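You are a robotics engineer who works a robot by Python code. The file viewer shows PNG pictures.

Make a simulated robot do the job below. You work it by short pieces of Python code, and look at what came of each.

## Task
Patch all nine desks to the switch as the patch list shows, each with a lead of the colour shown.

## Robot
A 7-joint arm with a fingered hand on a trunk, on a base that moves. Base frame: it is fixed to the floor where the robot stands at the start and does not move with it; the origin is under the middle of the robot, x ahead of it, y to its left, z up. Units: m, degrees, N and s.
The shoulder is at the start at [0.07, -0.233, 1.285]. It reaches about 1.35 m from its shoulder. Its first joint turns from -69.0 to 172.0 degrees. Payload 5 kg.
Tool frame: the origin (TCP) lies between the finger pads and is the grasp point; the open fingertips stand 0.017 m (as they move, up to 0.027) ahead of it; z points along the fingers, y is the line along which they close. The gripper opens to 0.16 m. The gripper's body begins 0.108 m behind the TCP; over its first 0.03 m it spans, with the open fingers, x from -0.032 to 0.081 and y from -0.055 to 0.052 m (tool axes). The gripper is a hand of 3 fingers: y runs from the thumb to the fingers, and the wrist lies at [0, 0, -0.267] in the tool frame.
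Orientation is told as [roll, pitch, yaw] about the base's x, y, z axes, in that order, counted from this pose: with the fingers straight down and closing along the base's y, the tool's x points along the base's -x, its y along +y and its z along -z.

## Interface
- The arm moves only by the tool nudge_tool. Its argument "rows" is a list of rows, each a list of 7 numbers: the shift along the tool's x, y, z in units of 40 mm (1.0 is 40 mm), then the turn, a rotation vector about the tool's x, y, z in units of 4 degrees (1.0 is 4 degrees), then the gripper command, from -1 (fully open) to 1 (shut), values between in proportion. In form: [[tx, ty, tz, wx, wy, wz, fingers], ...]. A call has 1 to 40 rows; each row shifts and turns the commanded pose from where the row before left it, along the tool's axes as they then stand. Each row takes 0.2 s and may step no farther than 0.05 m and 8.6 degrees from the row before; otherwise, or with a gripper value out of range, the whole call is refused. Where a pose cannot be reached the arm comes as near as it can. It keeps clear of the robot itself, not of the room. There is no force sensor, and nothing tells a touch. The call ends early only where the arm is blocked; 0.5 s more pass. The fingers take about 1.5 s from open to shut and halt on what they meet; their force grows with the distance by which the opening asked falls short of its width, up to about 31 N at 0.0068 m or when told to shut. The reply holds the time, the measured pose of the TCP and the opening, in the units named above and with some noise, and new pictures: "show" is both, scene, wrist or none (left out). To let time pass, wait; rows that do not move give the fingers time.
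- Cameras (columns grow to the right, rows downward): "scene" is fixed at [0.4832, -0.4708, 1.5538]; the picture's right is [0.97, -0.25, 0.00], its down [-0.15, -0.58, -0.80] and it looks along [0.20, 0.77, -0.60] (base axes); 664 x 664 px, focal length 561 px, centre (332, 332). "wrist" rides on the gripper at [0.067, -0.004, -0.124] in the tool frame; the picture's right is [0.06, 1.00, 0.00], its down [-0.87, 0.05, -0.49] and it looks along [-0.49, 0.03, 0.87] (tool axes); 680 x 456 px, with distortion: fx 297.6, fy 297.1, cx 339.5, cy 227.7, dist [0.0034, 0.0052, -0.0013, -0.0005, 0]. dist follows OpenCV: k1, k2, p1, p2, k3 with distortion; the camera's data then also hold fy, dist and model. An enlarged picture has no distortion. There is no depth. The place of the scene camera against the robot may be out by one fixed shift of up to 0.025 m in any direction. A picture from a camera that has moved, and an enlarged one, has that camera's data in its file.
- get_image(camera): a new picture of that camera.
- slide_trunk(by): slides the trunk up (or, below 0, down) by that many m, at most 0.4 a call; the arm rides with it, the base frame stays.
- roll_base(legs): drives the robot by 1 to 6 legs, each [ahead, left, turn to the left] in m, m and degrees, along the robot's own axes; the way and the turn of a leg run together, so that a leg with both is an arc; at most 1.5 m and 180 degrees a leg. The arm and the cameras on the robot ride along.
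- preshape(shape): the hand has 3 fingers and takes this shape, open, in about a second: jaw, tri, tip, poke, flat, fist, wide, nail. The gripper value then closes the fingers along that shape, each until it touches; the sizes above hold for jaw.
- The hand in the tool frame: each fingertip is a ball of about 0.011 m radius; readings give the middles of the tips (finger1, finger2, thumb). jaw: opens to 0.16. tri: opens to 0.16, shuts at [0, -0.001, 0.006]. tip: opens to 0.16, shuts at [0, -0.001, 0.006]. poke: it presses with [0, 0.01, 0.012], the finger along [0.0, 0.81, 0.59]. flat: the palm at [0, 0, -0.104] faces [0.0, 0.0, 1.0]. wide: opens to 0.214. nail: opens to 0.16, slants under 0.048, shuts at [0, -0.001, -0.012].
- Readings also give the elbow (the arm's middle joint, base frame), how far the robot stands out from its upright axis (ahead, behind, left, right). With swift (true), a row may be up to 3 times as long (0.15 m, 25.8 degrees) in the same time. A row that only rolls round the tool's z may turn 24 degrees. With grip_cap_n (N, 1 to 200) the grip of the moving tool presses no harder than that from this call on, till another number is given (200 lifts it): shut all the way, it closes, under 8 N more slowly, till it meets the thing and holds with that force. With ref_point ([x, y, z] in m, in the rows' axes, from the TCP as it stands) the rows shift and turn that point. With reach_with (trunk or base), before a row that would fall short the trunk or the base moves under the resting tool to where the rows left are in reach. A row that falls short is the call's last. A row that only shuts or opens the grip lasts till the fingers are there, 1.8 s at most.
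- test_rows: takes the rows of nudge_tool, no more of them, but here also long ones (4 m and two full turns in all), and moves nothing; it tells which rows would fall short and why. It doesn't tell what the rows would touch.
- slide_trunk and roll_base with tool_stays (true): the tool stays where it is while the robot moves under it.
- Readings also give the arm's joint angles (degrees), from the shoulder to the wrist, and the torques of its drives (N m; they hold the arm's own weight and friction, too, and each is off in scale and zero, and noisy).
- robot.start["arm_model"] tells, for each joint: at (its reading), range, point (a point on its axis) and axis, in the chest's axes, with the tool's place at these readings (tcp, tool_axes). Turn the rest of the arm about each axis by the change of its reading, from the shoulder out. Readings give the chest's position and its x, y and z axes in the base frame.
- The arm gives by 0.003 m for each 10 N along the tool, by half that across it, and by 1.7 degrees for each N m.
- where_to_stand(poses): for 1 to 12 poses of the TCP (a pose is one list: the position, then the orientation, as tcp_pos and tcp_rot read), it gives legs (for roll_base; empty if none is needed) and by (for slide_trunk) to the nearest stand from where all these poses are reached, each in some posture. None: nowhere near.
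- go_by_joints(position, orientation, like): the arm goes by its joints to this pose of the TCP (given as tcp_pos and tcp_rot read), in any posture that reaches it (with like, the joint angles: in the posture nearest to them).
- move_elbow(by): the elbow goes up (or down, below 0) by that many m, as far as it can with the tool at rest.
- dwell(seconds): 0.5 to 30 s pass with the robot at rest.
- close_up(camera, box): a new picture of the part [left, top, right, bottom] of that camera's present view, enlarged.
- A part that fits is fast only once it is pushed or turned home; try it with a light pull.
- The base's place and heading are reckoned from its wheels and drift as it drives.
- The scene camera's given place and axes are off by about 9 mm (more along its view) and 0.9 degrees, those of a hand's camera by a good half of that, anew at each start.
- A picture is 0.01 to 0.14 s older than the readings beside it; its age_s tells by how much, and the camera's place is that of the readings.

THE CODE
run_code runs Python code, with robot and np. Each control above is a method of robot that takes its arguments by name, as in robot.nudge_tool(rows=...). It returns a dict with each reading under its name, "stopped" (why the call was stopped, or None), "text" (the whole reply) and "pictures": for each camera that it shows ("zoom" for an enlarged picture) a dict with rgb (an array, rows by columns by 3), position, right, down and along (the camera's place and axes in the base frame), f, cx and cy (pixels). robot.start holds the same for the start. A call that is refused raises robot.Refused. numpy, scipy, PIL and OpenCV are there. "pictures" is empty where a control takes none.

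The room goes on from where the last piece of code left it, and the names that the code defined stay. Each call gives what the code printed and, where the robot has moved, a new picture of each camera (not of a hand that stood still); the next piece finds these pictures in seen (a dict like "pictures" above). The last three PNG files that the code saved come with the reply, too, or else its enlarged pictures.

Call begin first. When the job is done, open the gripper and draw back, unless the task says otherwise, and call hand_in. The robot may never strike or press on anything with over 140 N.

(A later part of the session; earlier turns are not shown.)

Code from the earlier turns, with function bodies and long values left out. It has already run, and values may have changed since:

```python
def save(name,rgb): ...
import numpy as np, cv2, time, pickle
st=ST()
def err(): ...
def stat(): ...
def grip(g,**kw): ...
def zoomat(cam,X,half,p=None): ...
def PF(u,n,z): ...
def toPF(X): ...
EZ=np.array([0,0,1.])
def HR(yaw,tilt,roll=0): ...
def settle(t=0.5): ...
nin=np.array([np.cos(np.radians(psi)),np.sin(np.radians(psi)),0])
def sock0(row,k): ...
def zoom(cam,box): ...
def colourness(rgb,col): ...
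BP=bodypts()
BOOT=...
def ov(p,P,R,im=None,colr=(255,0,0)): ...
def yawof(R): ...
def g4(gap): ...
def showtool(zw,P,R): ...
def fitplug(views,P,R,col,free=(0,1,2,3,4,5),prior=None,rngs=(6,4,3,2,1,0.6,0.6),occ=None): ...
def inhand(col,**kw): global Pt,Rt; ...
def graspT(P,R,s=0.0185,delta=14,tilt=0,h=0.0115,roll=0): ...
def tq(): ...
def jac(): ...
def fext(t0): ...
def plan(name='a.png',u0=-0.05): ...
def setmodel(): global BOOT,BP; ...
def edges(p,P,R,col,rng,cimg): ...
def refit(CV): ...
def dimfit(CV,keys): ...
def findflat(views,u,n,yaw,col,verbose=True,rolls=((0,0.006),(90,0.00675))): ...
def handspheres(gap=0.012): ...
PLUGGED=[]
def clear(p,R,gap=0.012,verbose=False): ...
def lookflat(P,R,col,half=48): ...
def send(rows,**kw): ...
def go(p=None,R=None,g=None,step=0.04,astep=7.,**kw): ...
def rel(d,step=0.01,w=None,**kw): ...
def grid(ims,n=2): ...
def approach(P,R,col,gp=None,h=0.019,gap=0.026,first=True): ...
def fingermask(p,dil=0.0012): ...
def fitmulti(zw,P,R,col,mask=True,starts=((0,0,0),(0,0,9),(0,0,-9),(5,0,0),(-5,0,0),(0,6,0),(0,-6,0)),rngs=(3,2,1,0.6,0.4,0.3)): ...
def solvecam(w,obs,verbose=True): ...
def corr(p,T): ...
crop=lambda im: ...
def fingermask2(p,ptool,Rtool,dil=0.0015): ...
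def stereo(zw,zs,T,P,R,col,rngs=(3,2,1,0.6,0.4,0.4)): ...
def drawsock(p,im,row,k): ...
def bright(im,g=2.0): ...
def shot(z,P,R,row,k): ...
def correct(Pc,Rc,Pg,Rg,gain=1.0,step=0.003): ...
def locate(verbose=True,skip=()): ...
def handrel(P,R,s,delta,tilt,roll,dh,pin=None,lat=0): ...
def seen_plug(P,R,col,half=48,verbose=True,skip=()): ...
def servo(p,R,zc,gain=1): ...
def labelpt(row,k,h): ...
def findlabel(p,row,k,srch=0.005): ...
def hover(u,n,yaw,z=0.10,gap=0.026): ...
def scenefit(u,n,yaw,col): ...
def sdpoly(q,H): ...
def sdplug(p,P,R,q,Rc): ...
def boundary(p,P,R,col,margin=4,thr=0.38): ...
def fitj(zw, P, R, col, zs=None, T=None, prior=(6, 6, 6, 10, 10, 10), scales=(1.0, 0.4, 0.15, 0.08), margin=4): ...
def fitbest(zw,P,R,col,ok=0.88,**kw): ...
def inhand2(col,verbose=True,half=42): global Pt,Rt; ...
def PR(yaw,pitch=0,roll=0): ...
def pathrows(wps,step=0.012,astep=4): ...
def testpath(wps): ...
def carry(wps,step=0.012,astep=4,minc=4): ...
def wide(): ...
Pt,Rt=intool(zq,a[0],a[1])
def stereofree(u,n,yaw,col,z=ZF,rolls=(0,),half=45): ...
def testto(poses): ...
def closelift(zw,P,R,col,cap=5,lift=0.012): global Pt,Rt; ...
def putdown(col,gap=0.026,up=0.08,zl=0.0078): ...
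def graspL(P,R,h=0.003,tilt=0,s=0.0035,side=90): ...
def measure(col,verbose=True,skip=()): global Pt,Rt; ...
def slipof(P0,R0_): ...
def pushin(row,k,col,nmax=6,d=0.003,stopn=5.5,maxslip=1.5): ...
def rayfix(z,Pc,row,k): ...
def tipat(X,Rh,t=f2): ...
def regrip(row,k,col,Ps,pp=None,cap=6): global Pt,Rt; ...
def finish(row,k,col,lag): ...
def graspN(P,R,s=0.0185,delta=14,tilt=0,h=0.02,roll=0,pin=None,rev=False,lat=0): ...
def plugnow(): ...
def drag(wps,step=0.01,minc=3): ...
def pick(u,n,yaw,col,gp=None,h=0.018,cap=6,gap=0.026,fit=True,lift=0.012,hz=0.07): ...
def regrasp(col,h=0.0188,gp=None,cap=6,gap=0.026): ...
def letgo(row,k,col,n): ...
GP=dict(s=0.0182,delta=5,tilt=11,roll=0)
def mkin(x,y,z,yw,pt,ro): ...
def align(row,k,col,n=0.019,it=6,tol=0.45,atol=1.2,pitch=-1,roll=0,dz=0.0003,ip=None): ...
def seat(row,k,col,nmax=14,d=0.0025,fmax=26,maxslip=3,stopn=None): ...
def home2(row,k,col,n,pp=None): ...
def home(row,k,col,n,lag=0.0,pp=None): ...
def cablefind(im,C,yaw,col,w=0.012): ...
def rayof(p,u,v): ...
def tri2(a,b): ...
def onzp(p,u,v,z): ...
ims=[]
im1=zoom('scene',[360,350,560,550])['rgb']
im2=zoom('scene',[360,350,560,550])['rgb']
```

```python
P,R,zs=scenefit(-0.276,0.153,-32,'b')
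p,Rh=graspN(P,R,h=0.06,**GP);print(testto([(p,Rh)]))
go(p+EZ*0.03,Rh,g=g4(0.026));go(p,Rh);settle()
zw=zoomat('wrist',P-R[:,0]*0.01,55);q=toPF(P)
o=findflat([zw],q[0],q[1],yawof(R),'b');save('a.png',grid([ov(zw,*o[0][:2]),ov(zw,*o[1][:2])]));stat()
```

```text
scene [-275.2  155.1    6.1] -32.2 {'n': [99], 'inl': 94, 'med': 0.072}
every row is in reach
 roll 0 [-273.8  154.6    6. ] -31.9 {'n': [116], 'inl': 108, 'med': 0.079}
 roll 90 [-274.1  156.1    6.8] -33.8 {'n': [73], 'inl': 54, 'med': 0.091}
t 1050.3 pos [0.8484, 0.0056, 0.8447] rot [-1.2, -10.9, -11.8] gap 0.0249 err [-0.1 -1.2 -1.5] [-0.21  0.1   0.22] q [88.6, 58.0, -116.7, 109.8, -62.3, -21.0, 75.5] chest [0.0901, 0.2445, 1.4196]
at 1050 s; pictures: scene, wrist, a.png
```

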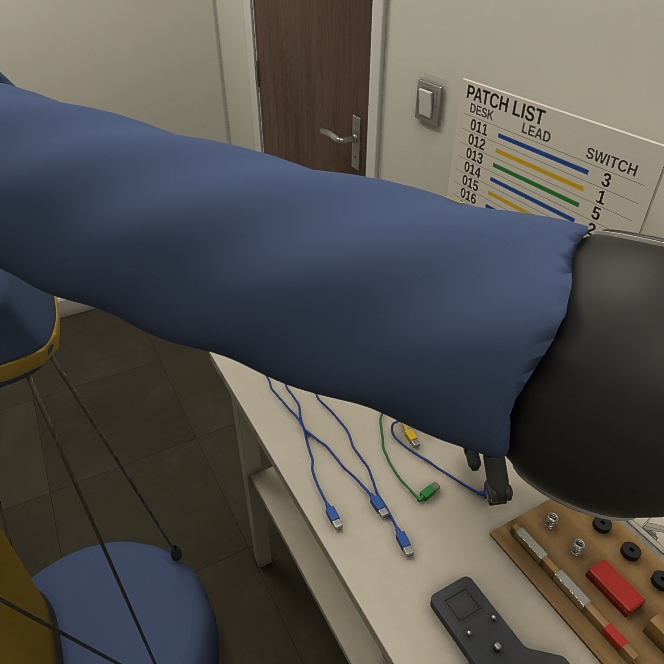

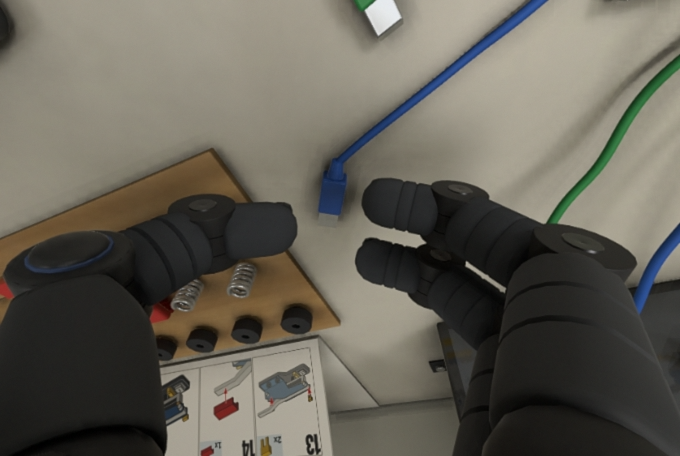

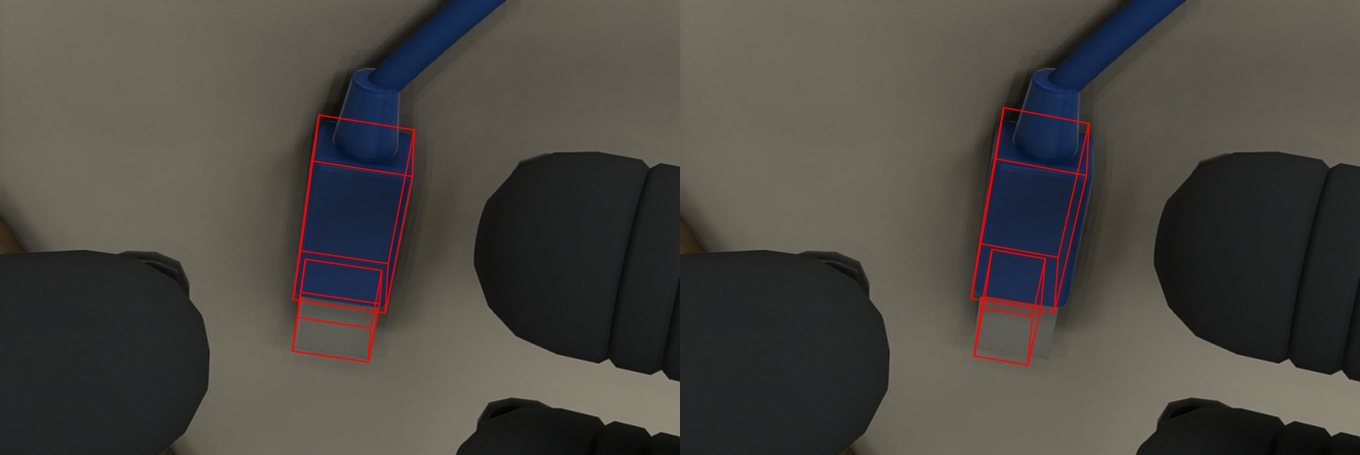

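```python
zw,P,R=approach(o[0][0],o[0][1],'b',gp=GP,h=0.0172,gap=0.026)
ims,inf=closelift(zw,P,R,'b',cap=7.5);save('a.png',grid(ims));stat()
def wq():
    c=Pt*1e3;print('w',round(0.82*c[0]+0.57*c[2],1),'f1y',round(st.r['fingertips'][0][1]*1e3,1))
wq()
```

```text
flat [-274.2  154.8    6.1] -31.9 {'n': [110], 'inl': 95, 'med': 0.084} | freez [-273.4  156.2    8. ] {'n': [111], 'inl': 108, 'med': 0.02}
flat [-274.3  155.7    6.1] -31.8 {'n': [110], 'inl': 75, 'med': 0.117} | freez [-273.4  157.5    8.2] {'n': [109], 'inl': 106, 'med': 0.029}
flat [-275.5  155.9    6.1] -32.1 {'n': [106], 'inl': 64, 'med': 0.111} | freez [-274.   158.2    8.6] {'n': [108], 'inl': 104, 'med': 0.034}
 off (along,lat,up) [ 4.2 -1.  -1.2]
flat [-273.9  156.1    6.1] -31.8 {'n': [107], 'inl': 68, 'med': 0.098} | freez [-272.8  158.2    8.2] {'n': [106], 'inl': 101, 'med': 0.027}
 off (along,lat,up) [-0.3 -0.4 -0.1]
inhand [-23.7  -0.4   2.3] [ 3.4 16.2 -2.6] {'inl': 97, 'n': [105, 0], 'med': 0.02, 'frac': 0.94, 'cost': 1.11} [[0.0149, 0.0057, -0.0118], [-0.015, 0.0146, -0.0115], [-0.0004, -0.0174, -0.0139]]
inhand [-24.8  -1.    4.2] [ 0.4 14.8 -5.9] {'inl': 83, 'n': [101, 0], 'med': 0.042, 'frac': 0.89, 'cost': 1.15} [[0.0146, 0.0065, -0.0111], [-0.0147, 0.0127, -0.0114], [-0.0003, -0.0171, -0.0132]]
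t 1059.9 pos [0.8484, 0.0069, 0.8142] rot [-1.3, -11.1, -11.8] gap 0.0021 err [-1.3  1.1 -1.5] [-0.35 -0.07  0.11] q [84.8, 56.9, -116.4, 107.4, -59.2, -23.1, 73.8] chest [0.0892, 0.2449, 1.4289]
w -17.9 f1y 6.5
at 1060 s; pictures: scene, wrist, a.png
```

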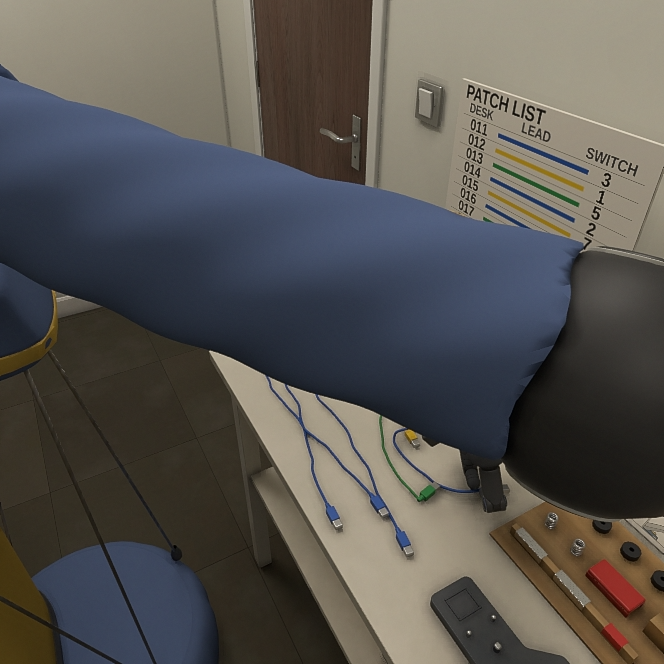

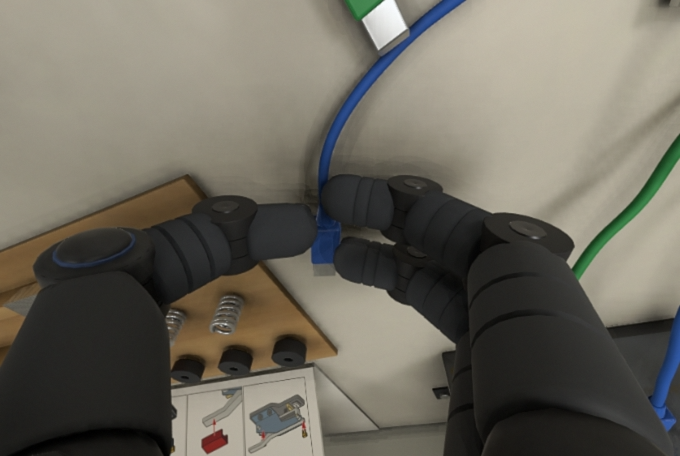

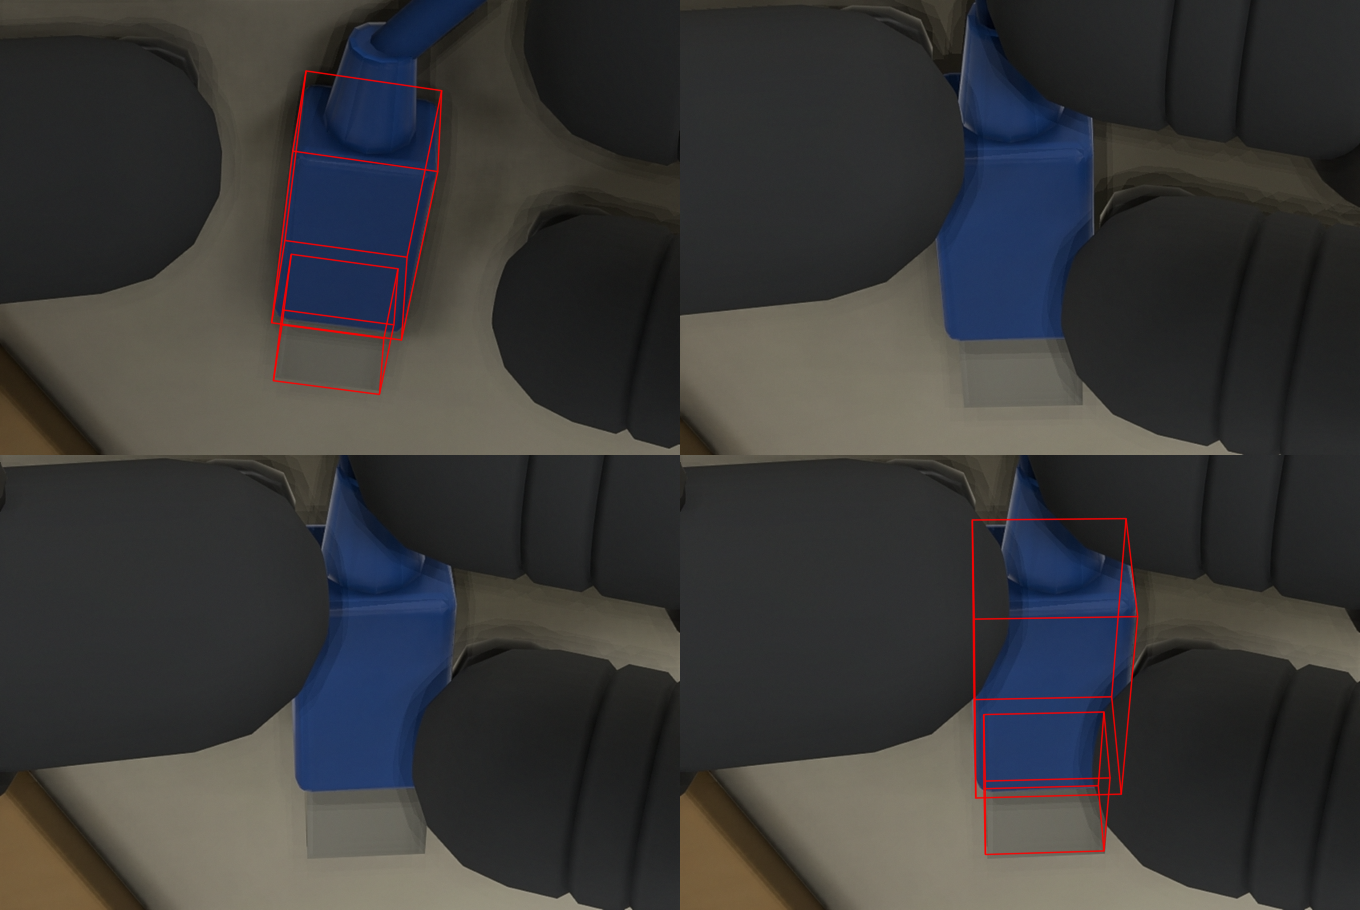

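```python
carry([(-0.262,0.13,0.05,-22,0,-3),(-0.225,0.085,0.135,-5,0,-3),(-0.184,0.04,0.153,0,-1,-3)])
zw,P,R,inf=inhand2('b');wq();stat();save('a.png',wide())
```

```text
inhand [-24.8  -1.3   4. ] [-0.4 13.8 -7.4] {'inl': 91, 'n': [106, 0], 'med': 0.019, 'frac': 0.9, 'cost': 1.35} [[0.0146, 0.0065, -0.0111], [-0.0147, 0.0127, -0.0114], [-0.0003, -0.0171, -0.0132]]
w -18.0 f1y 6.5
t 1064.5 pos [0.934, 0.1124, 0.9533] rot [3.0, -13.9, 13.8] gap 0.0021 err [ 0.2 -0.9  2.2] [-0.09 -0.12 -0.15] q [97.5, 52.8, -114.2, 105.8, -60.3, -10.0, 51.1] chest [0.0905, 0.2456, 1.4132]
at 1065 s; pictures: scene, wrist, a.png
```

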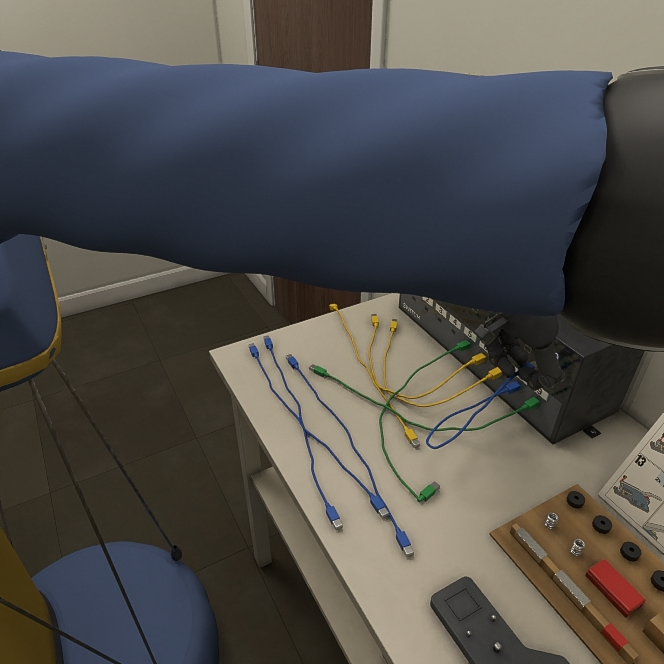

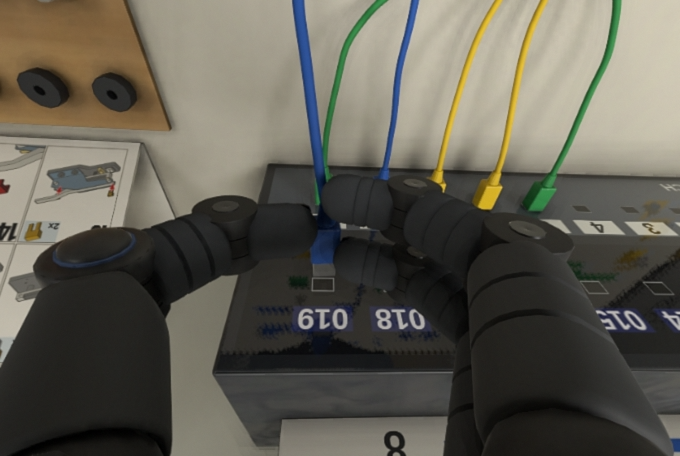

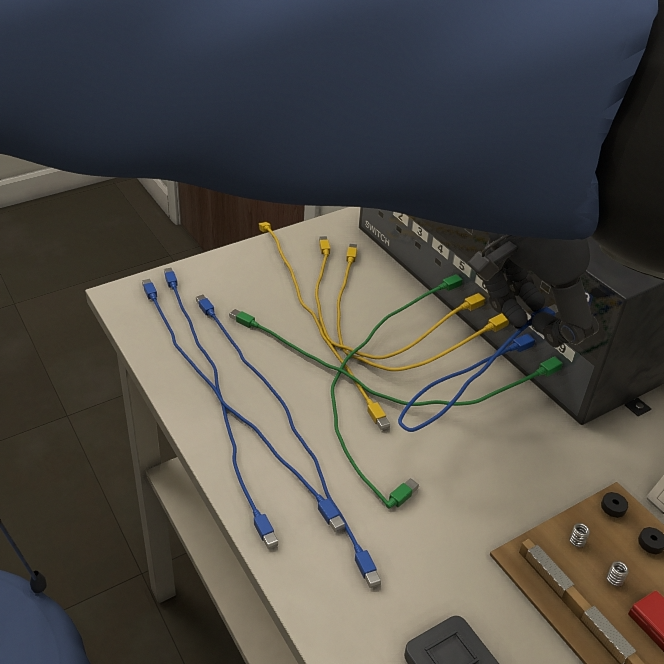

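```python
T=locate(verbose=True);print(T[2])
z,Pc,Rc=align(1,9,'b',roll=-3,pitch=-2,ip=14.5);save('a.png',shot(z,Pc,Rc,1,9));T=locate(verbose=True)
```

```text
locate [('L', 1, 9), (1, 9), ('L', 1, 8)] [0.22 0.21 0.53 0.04 0.14 0.05] rms 0.02
3
tool [-25.   -1.3   4.2] [-0.4 12.6 -7.4] | PF [-184.2   41.5  156.8] [-1.  -1.5 -4.4] frac 0.91 ns 3
tool [-24.9  -1.3   4.2] [-0.4 13.5 -7.4] | PF [-184.    18.7  144.6] [ 0.1  0.8 -3. ] frac 0.93 ns 2
tool [-24.9  -1.3   4.2] [-0.4 13.8 -7.3] | PF [-184.    19.4  144.9] [ 0.1  1.  -2.9] frac 0.93 ns 2
clear {'table': (140.9, 15), 'panel': (22.4, 17), 'list': (71.7, 24), 'plugs': (79.3, 49)}
locate [('L', 1, 9), (1, 9)] [ 0.41  0.03 -0.3   0.06 -0.01 -0.  ] rms 0.006
at 1068 s; pictures: scene, wrist, a.png
```

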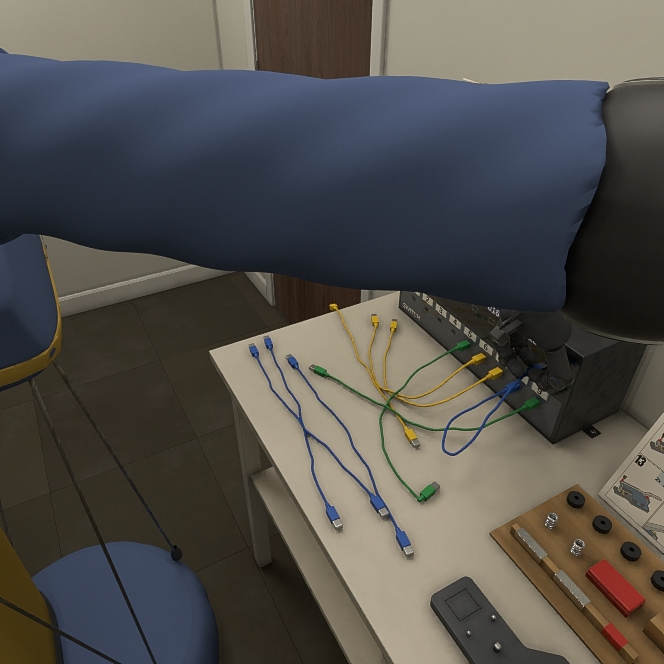

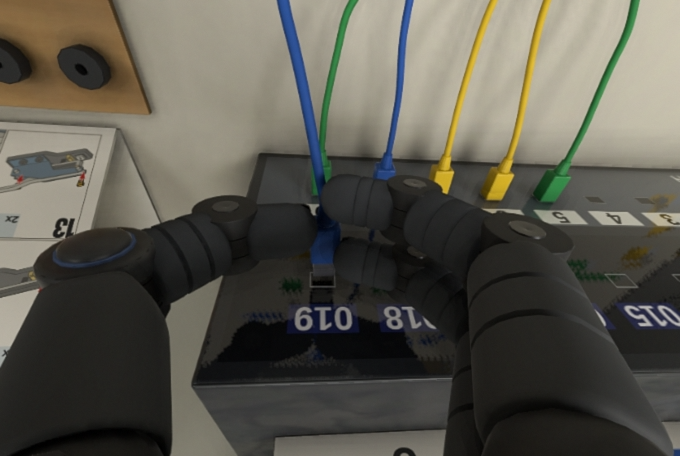

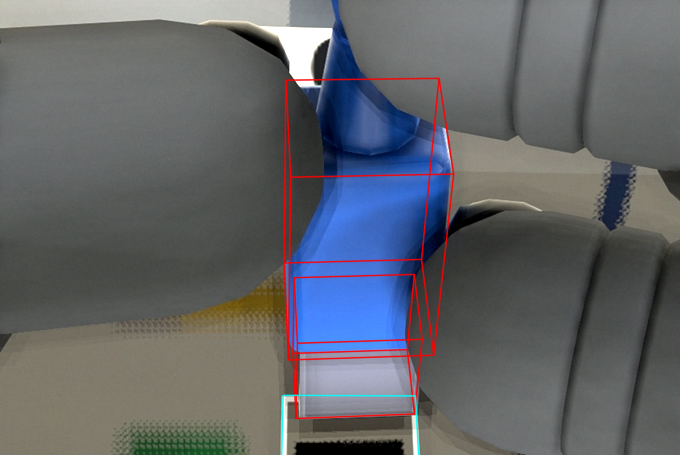

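```python
z,Pc,Rc,ims,lag,n=seat(1,9,'b',maxslip=2,stopn=6.8);save('a.png',grid(ims[-4:]));wq()
```

```text
n 16.6 F -0.3 lag -1.0 slip -0.0 rot 0.3 [-184.1   17.7  146. ] [ 0.1  0.8 -3.1] frac 0.94 20.6 80.0
  n 15.0 F 1.2 lag 0.5 slip 0.1 rot 0.4 [-183.9   15.4  145.4] [ 0.1  1.6 -3. ] frac 0.93 18.1 78.8
  n 11.4 F 0.7 lag -1.3 slip -0.1 rot 0.7 [-184.    11.9  145.5] [-0.2  0.5 -3.3] frac 0.92 14.6 78.1
  n 10.0 F 1.5 lag -0.5 slip 0.7 rot 1.3 [-184.1   10.6  145.6] [-0.2  2.8 -2. ] frac 0.92 12.6 78.4
  n 7.5 F 1.5 lag 0.5 slip 1.1 rot 3.6 [-184.5   10.4  147.7] [ 0.7  4.9 -1.3] frac 0.93 10.7 78.9
  n 6.8 F 5.0 lag 1.9 slip 1.0 rot 3.6 [-184.5    9.6  147.6] [ 0.7  4.9 -1.2] frac 0.96 9.8 78.7
  n 5.7 F 7.5 lag 2.1 slip 1.0 rot 3.4 [-184.5    8.4  147.5] [ 0.8  4.6 -1. ] frac 0.96 8.7 78.5
w -17.3 f1y 6.5
at 1076 s; pictures: scene, wrist, a.png
```

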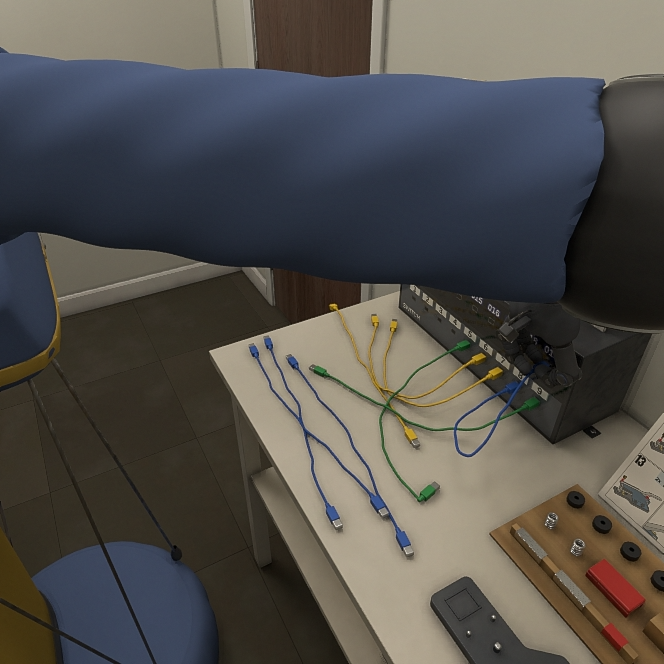

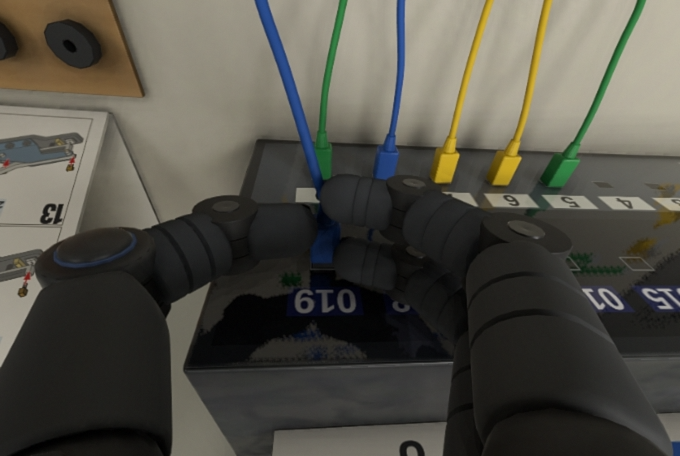

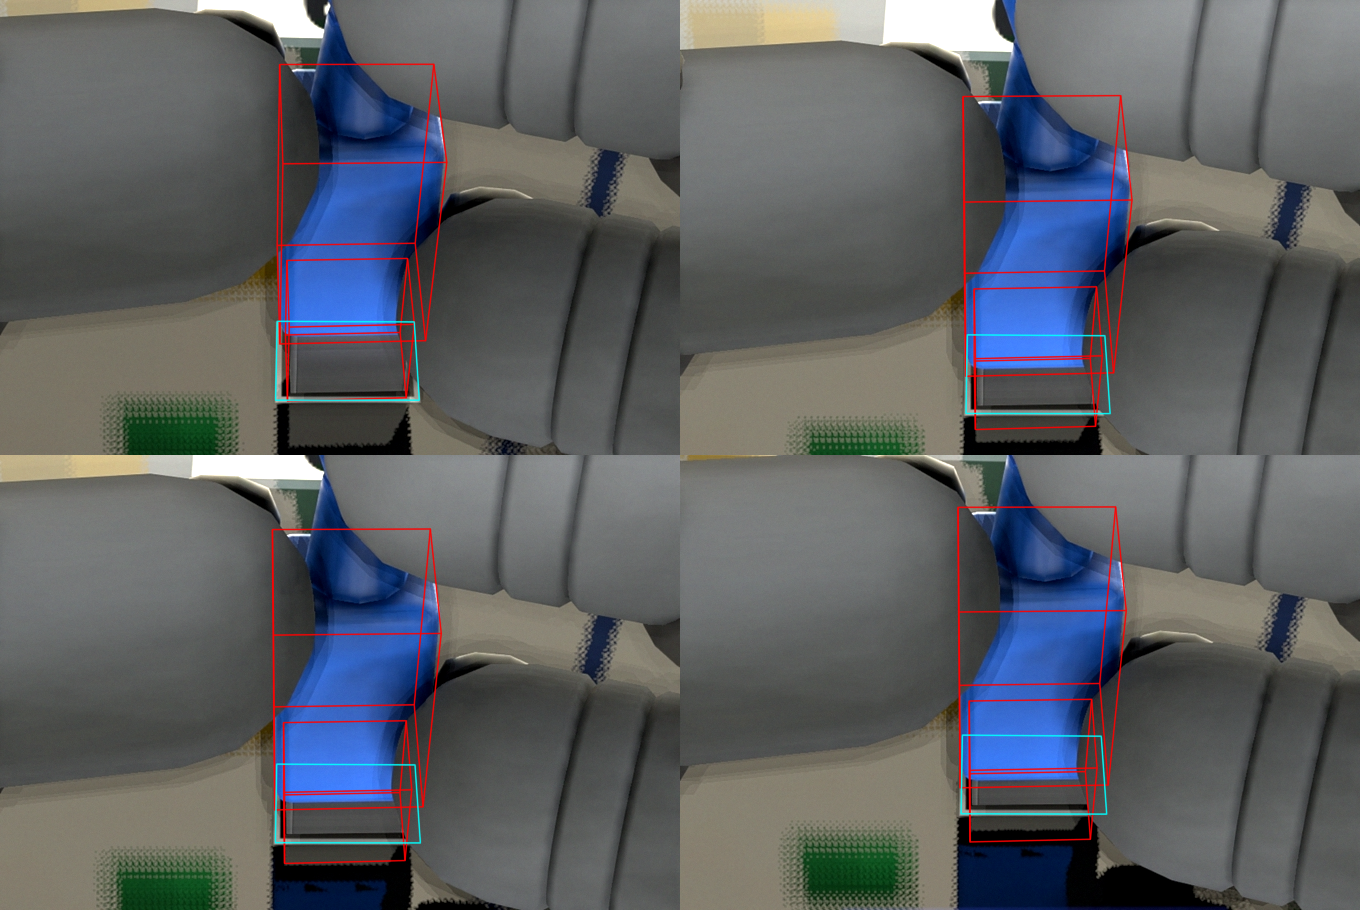

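```python
z,Pc,Rc,ims,lag,n=seat(1,9,'b',maxslip=1.5,d=0.002);save('a.png',grid(ims[-4:]));wq()
```

```text
n 3.4 F 0.8 lag -0.3 slip 0.1 rot 0.4 [-184.4    6.6  148. ] [ 0.6  4.3 -1.2] frac 0.94 6.9 78.9
  n -5.0 F -0.0 lag -0.3 slip -6.5 rot 17.5 [-184.1    3.   152. ] [ -0.3 -12.9  -0.3] frac 0.85 4.2 78.1
w -21.3 f1y 6.5
at 1078 s; pictures: scene, wrist, a.png
```

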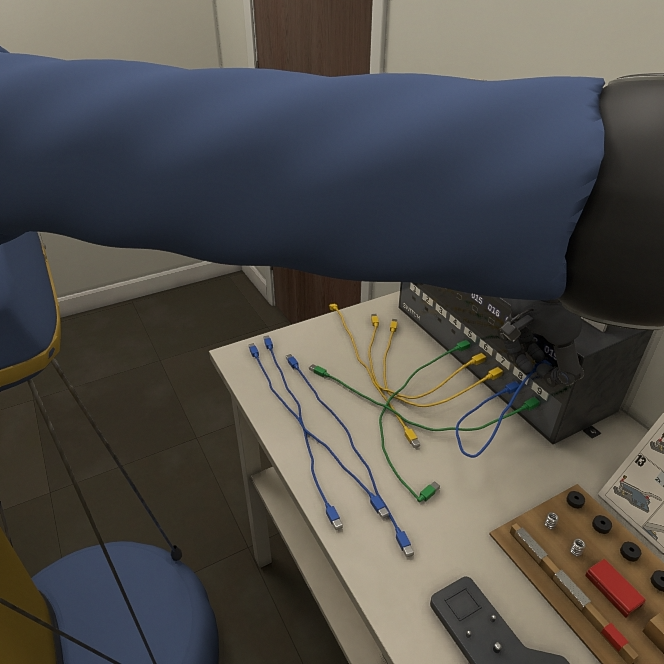

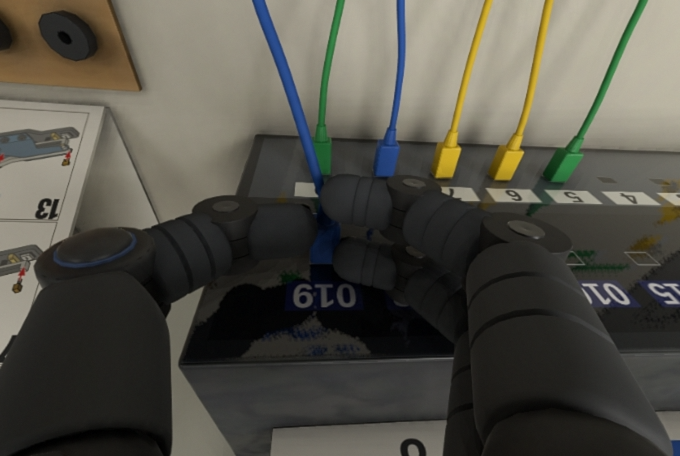

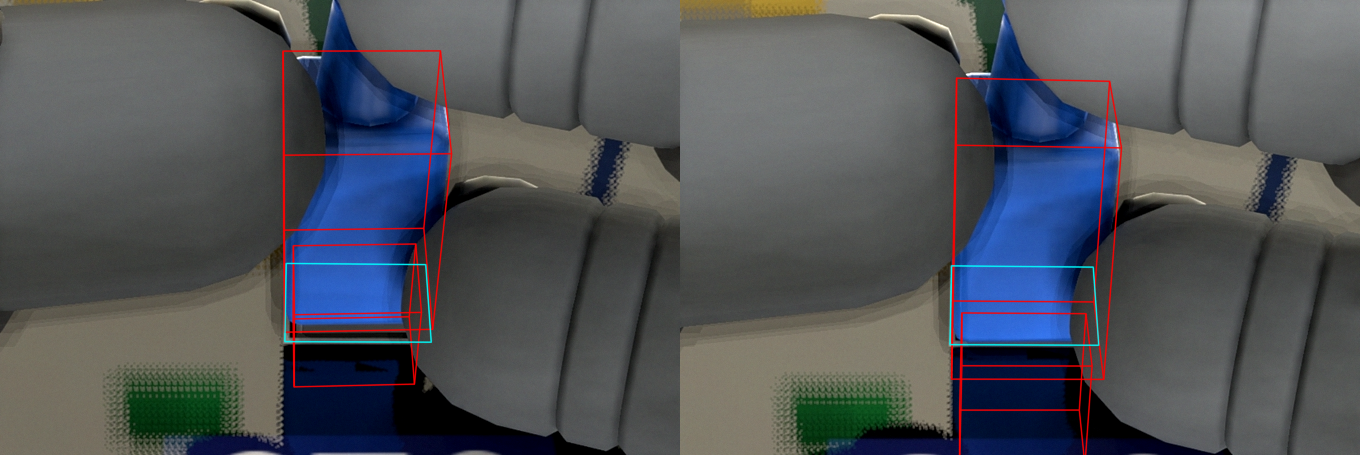

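```python
t0=tq();e0=err()[0]@nin
for i in range(4):
    rel(nin*0.001,step=0.003);settle();F=-fext(t0)[:3]@nin;e=e0-err()[0]@nin;print('F %.1f lag %.1f'%(F,e),toPF(np.array(st.r['tcp_pos']))*1e3,st.r['fingertips'])
    if F>6: break
zw=zoomat('wrist',sock0(1,9)-nin*0.008,42);save('a.png',bright(zw['rgb']))
```

```text
F 2.0 lag 0.6 [-183.211    23.7378  143.3083] [[0.0146, 0.0065, -0.0111], [-0.0147, 0.0127, -0.0114], [-0.0002, -0.016, -0.0128]]
F 4.7 lag 1.6 [-183.1144   23.7118  143.5083] [[0.0146, 0.0065, -0.0111], [-0.0147, 0.0127, -0.0114], [-0.0002, -0.016, -0.0128]]
F 6.7 lag 2.4 [-183.263    23.5447  143.7083] [[0.0146, 0.0065, -0.0111], [-0.0147, 0.0127, -0.0114], [-0.0002, -0.016, -0.0128]]
at 1081 s; pictures: scene, wrist, a.png
```

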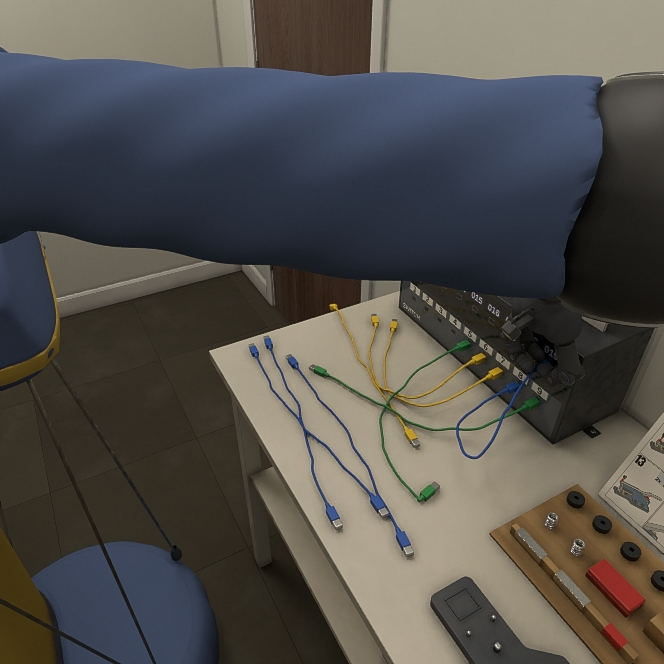

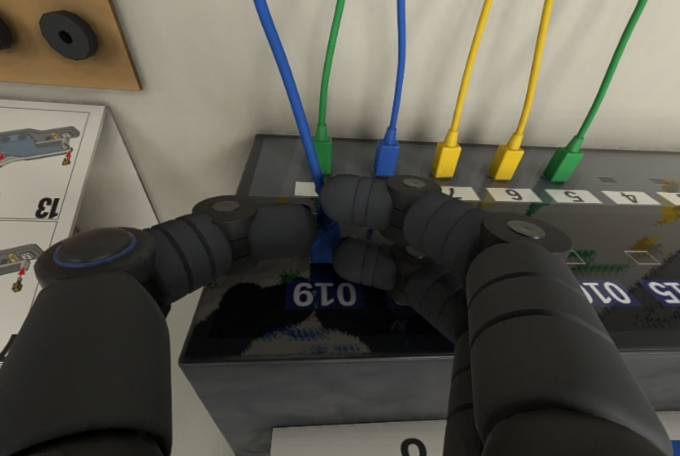

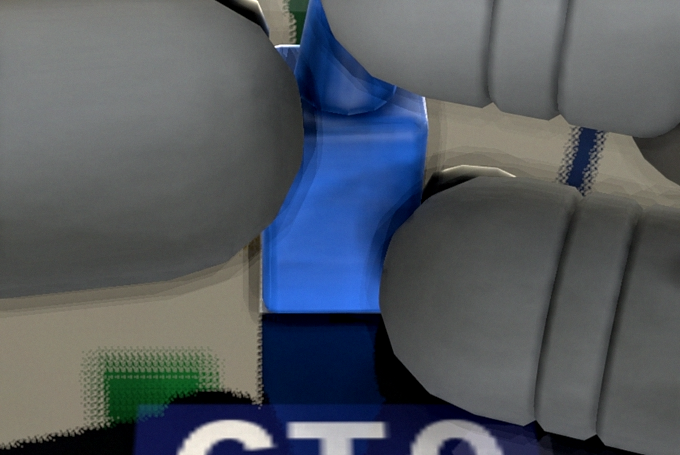

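```python
print(zw['rgb'][250,320],zw['rgb'][350,320],zw['rgb'][170,410],zw['rgb'][100,360])
rel(-nin*0.0024,step=0.003);settle();t0=tq();e0=err()[0]@nin;rel(-nin*0.002,step=0.003);settle();print('pull F %.1f lag %.1f'%(-fext(t0)[:3]@nin,e0-err()[0]@nin))
zw=zoomat('wrist',sock0(1,9)-nin*0.008,42);i1=bright(zw['rgb'])
rel(nin*0.001);grip(g4(0.022));settle();rel(EZ*0.02-nin*0.004,step=0.005);settle()
zw=zoomat('wrist',sock0(1,9)-nin*0.012,60);T=locate(verbose=True,skip=[(1,9)]);zc=corr(zw,T)
save('a.png',grid([i1,shot(zc,sock0(1,9),PR(0),1,9)]))
```

```text
[ 31  56 103] [ 5 16 36] [13 35 69] [35 46 74]
pull F -3.7 lag -2.0
locate [('L', 1, 9), (1, 8)] [ 0.7  -0.78  0.1   0.03 -0.01 -0.06] rms 0.001
at 1088 s; pictures: scene, wrist, a.png
```

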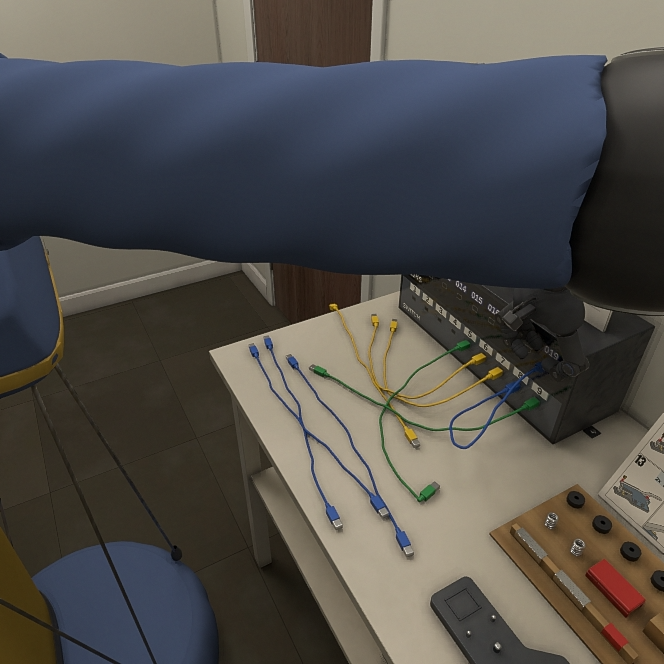

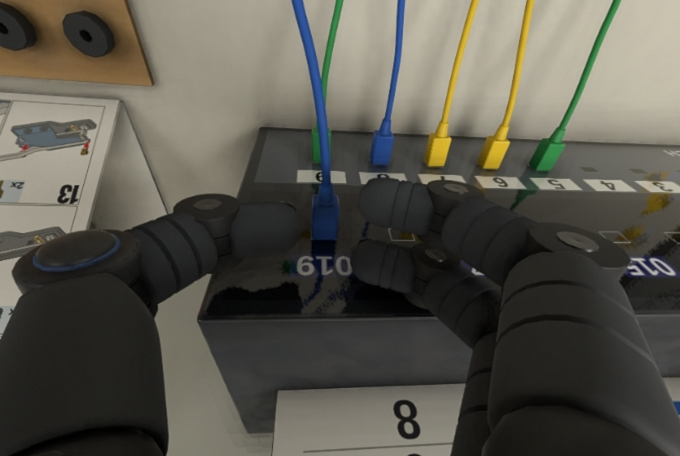

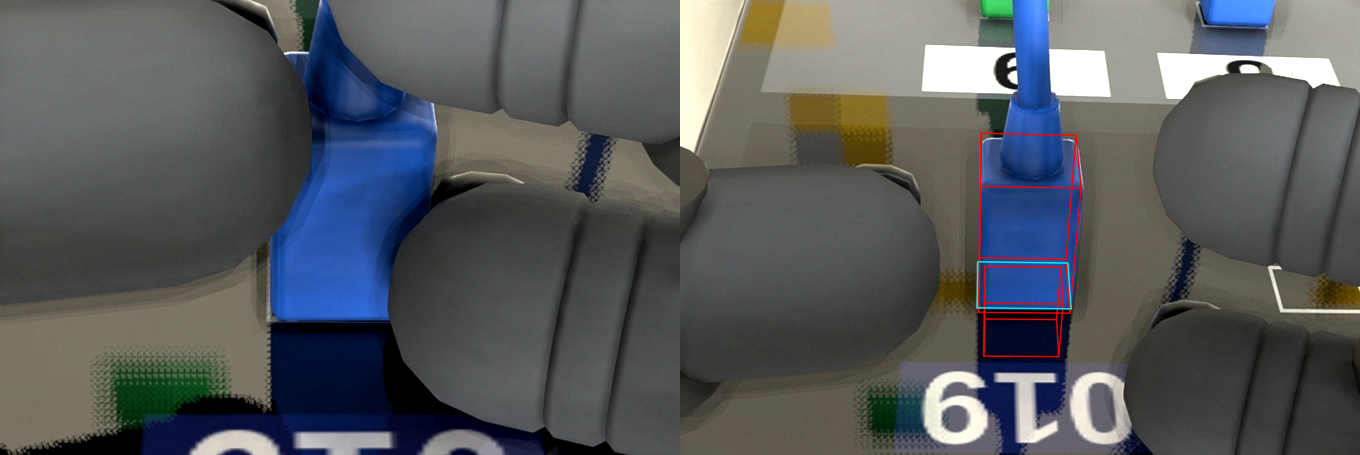

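```python
PLUGGED.append((1,9))
colourness0=colourness;REFL=[False]
def colourness(rgb,col):
    c=colourness0(rgb,col)
    if not REFL[0]: return c
    ch=rgb[...,{'b':2,'g':1,'y':0}[col]].astype(np.float32);m=c>0.6
    if m.sum()<200: return c
    ref=np.percentile(ch[m],85);g=np.clip((cv2.GaussianBlur(ch,(0,0),0.7)-0.40*ref)/(0.16*ref),0,1)
    return np.where(c>0,c*g,c)
REFL[0]=True
P,R,inf=fitplug([zc],sock0(1,9),PR(0),'b',free=(0,1),occ=[fingermask(zw)]);print(' seat',(toPF(P)*1e3).round(2),inf)
REFL[0]=False
rel(EZ*0.035-nin*0.03,step=0.01)
go(PF(0.0,0.2,0.2),HR(60,8));go(PF(0.11,0.26,0.12),HR(118,11));settle();stat()
P,R,zs=scenefit(0.137,0.27,115,'g');plan('a.png')
```

```text
seat [-183.57   -0.21  145.  ] {'n': [112], 'inl': 62, 'med': 0.097}
t 1094.4 pos [0.6713, 0.347, 0.9217] rot [-0.1, -10.9, 132.9] gap 0.0219 err [1.9 1.7 1.8] [-0.01 -0.14 -0.2 ] q [96.5, 30.6, -118.2, 118.1, -56.3, -0.5, -34.4] chest [0.0884, 0.2465, 1.4214]
scene [132.6 272.5   6.1] 115.4 {'n': [69], 'inl': 61, 'med': 0.095}
at 1094 s; pictures: scene, wrist, a.png
```

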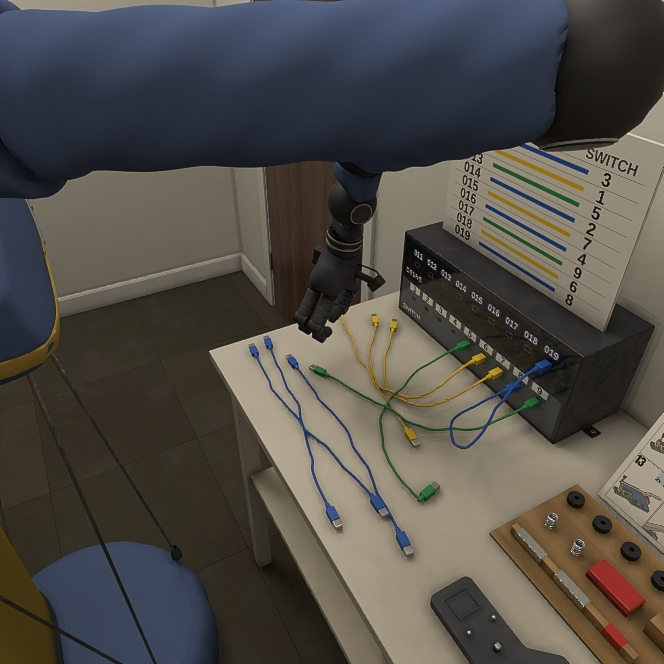

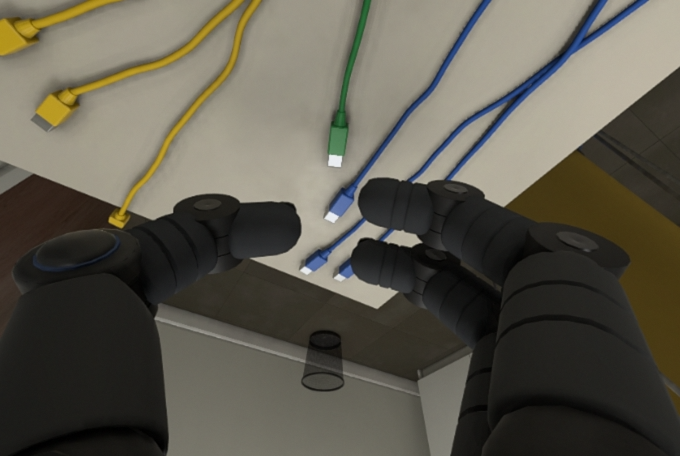

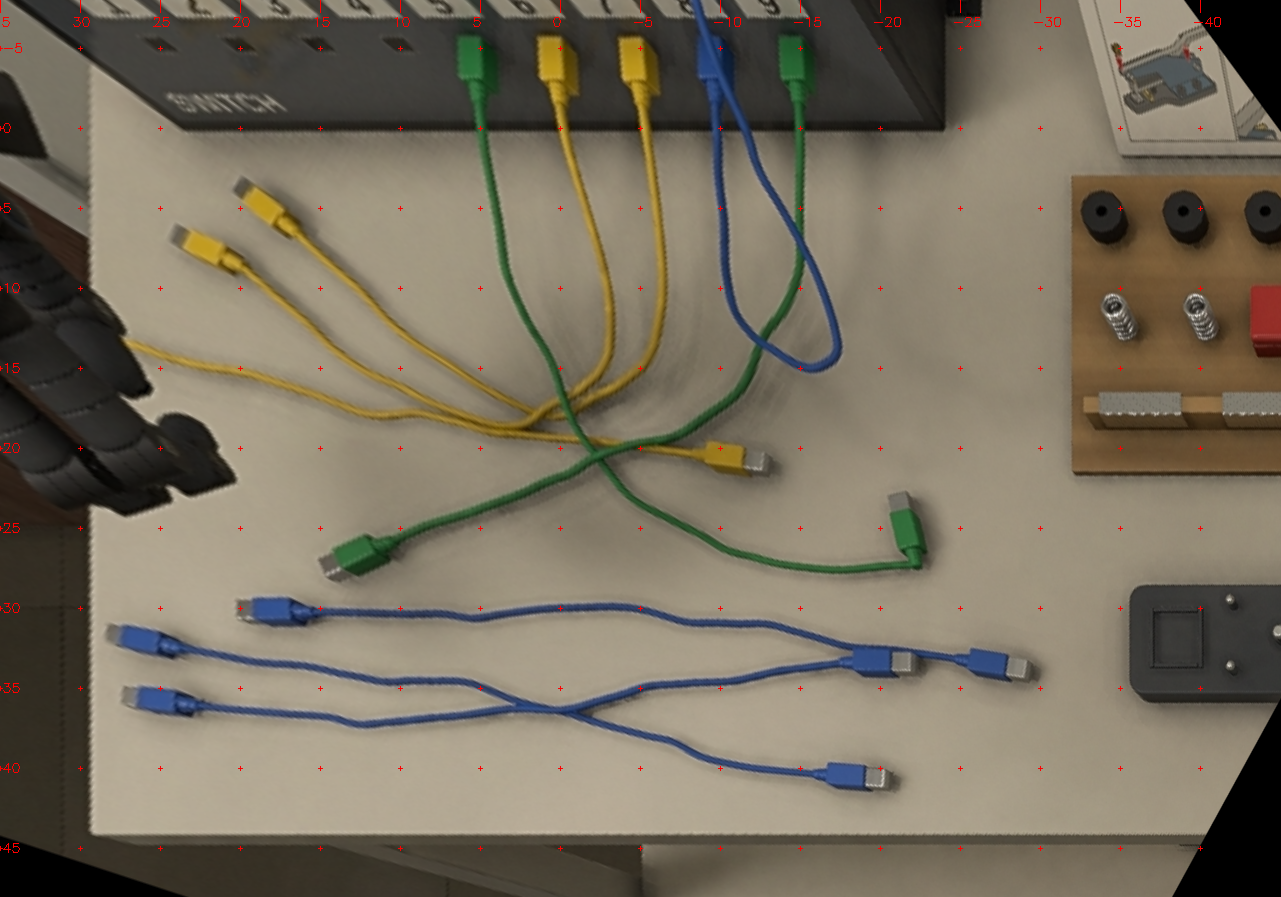

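```python
inf=pick(0.1326,0.2725,115.4,'g',h=0.0183,cap=7.5,fit=False);wq()
```

```text
flat [131.4 272.9   6.1] 114.3 {'n': [113], 'inl': 86, 'med': 0.103} | freez [129.5 272.1   8.5] {'n': [113], 'inl': 111, 'med': 0.027}
flat [131.4 274.7   6.1] 115.5 {'n': [111], 'inl': 65, 'med': 0.126} | freez [129.  273.3   8.9] {'n': [111], 'inl': 109, 'med': 0.028}
flat [130.3 272.1   6.1] 114.8 {'n': [111], 'inl': 108, 'med': 0.047} | freez [129.9 271.9   6.6] {'n': [111], 'inl': 108, 'med': 0.026}
 off (along,lat,up) [-1.1 -1.8 -2.3]
flat [131.  273.6   6.1] 115.1 {'n': [108], 'inl': 91, 'med': 0.083} | freez [129.5 272.7   7.7] {'n': [108], 'inl': 105, 'med': 0.028}
 off (along,lat,up) [-0.1 -0.5 -0.6]
inhand [-23.2  -1.1   3.9] [-3.1 12.8 -3.7] {'inl': 83, 'n': [106, 0], 'med': 0.043, 'frac': 0.88, 'cost': 1.52} [[0.0145, 0.0111, -0.0114], [-0.0145, 0.0138, -0.0108], [0.0, -0.0154, -0.0132]]
inhand [-23.1  -1.    4.8] [-3.9 14.  -9. ] {'inl': 75, 'n': [93, 0], 'med': 0.025, 'frac': 0.89, 'cost': 1.49} [[0.0145, 0.0111, -0.0114], [-0.0145, 0.0138, -0.0108], [0.0, -0.0154, -0.0132]]
t 1104.9 pos [0.6666, 0.3444, 0.8167] rot [-0.5, -11.0, 135.0] gap 0.0035 err [-1.6  0.8  0.3] [-0.3   0.36  0.2 ] q [87.8, 28.6, -122.1, 111.7, -50.7, -6.9, -42.3] chest [0.0901, 0.2466, 1.4309]
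w -16.2 f1y 11.1
at 1105 s; pictures: scene, wrist, a.png
```

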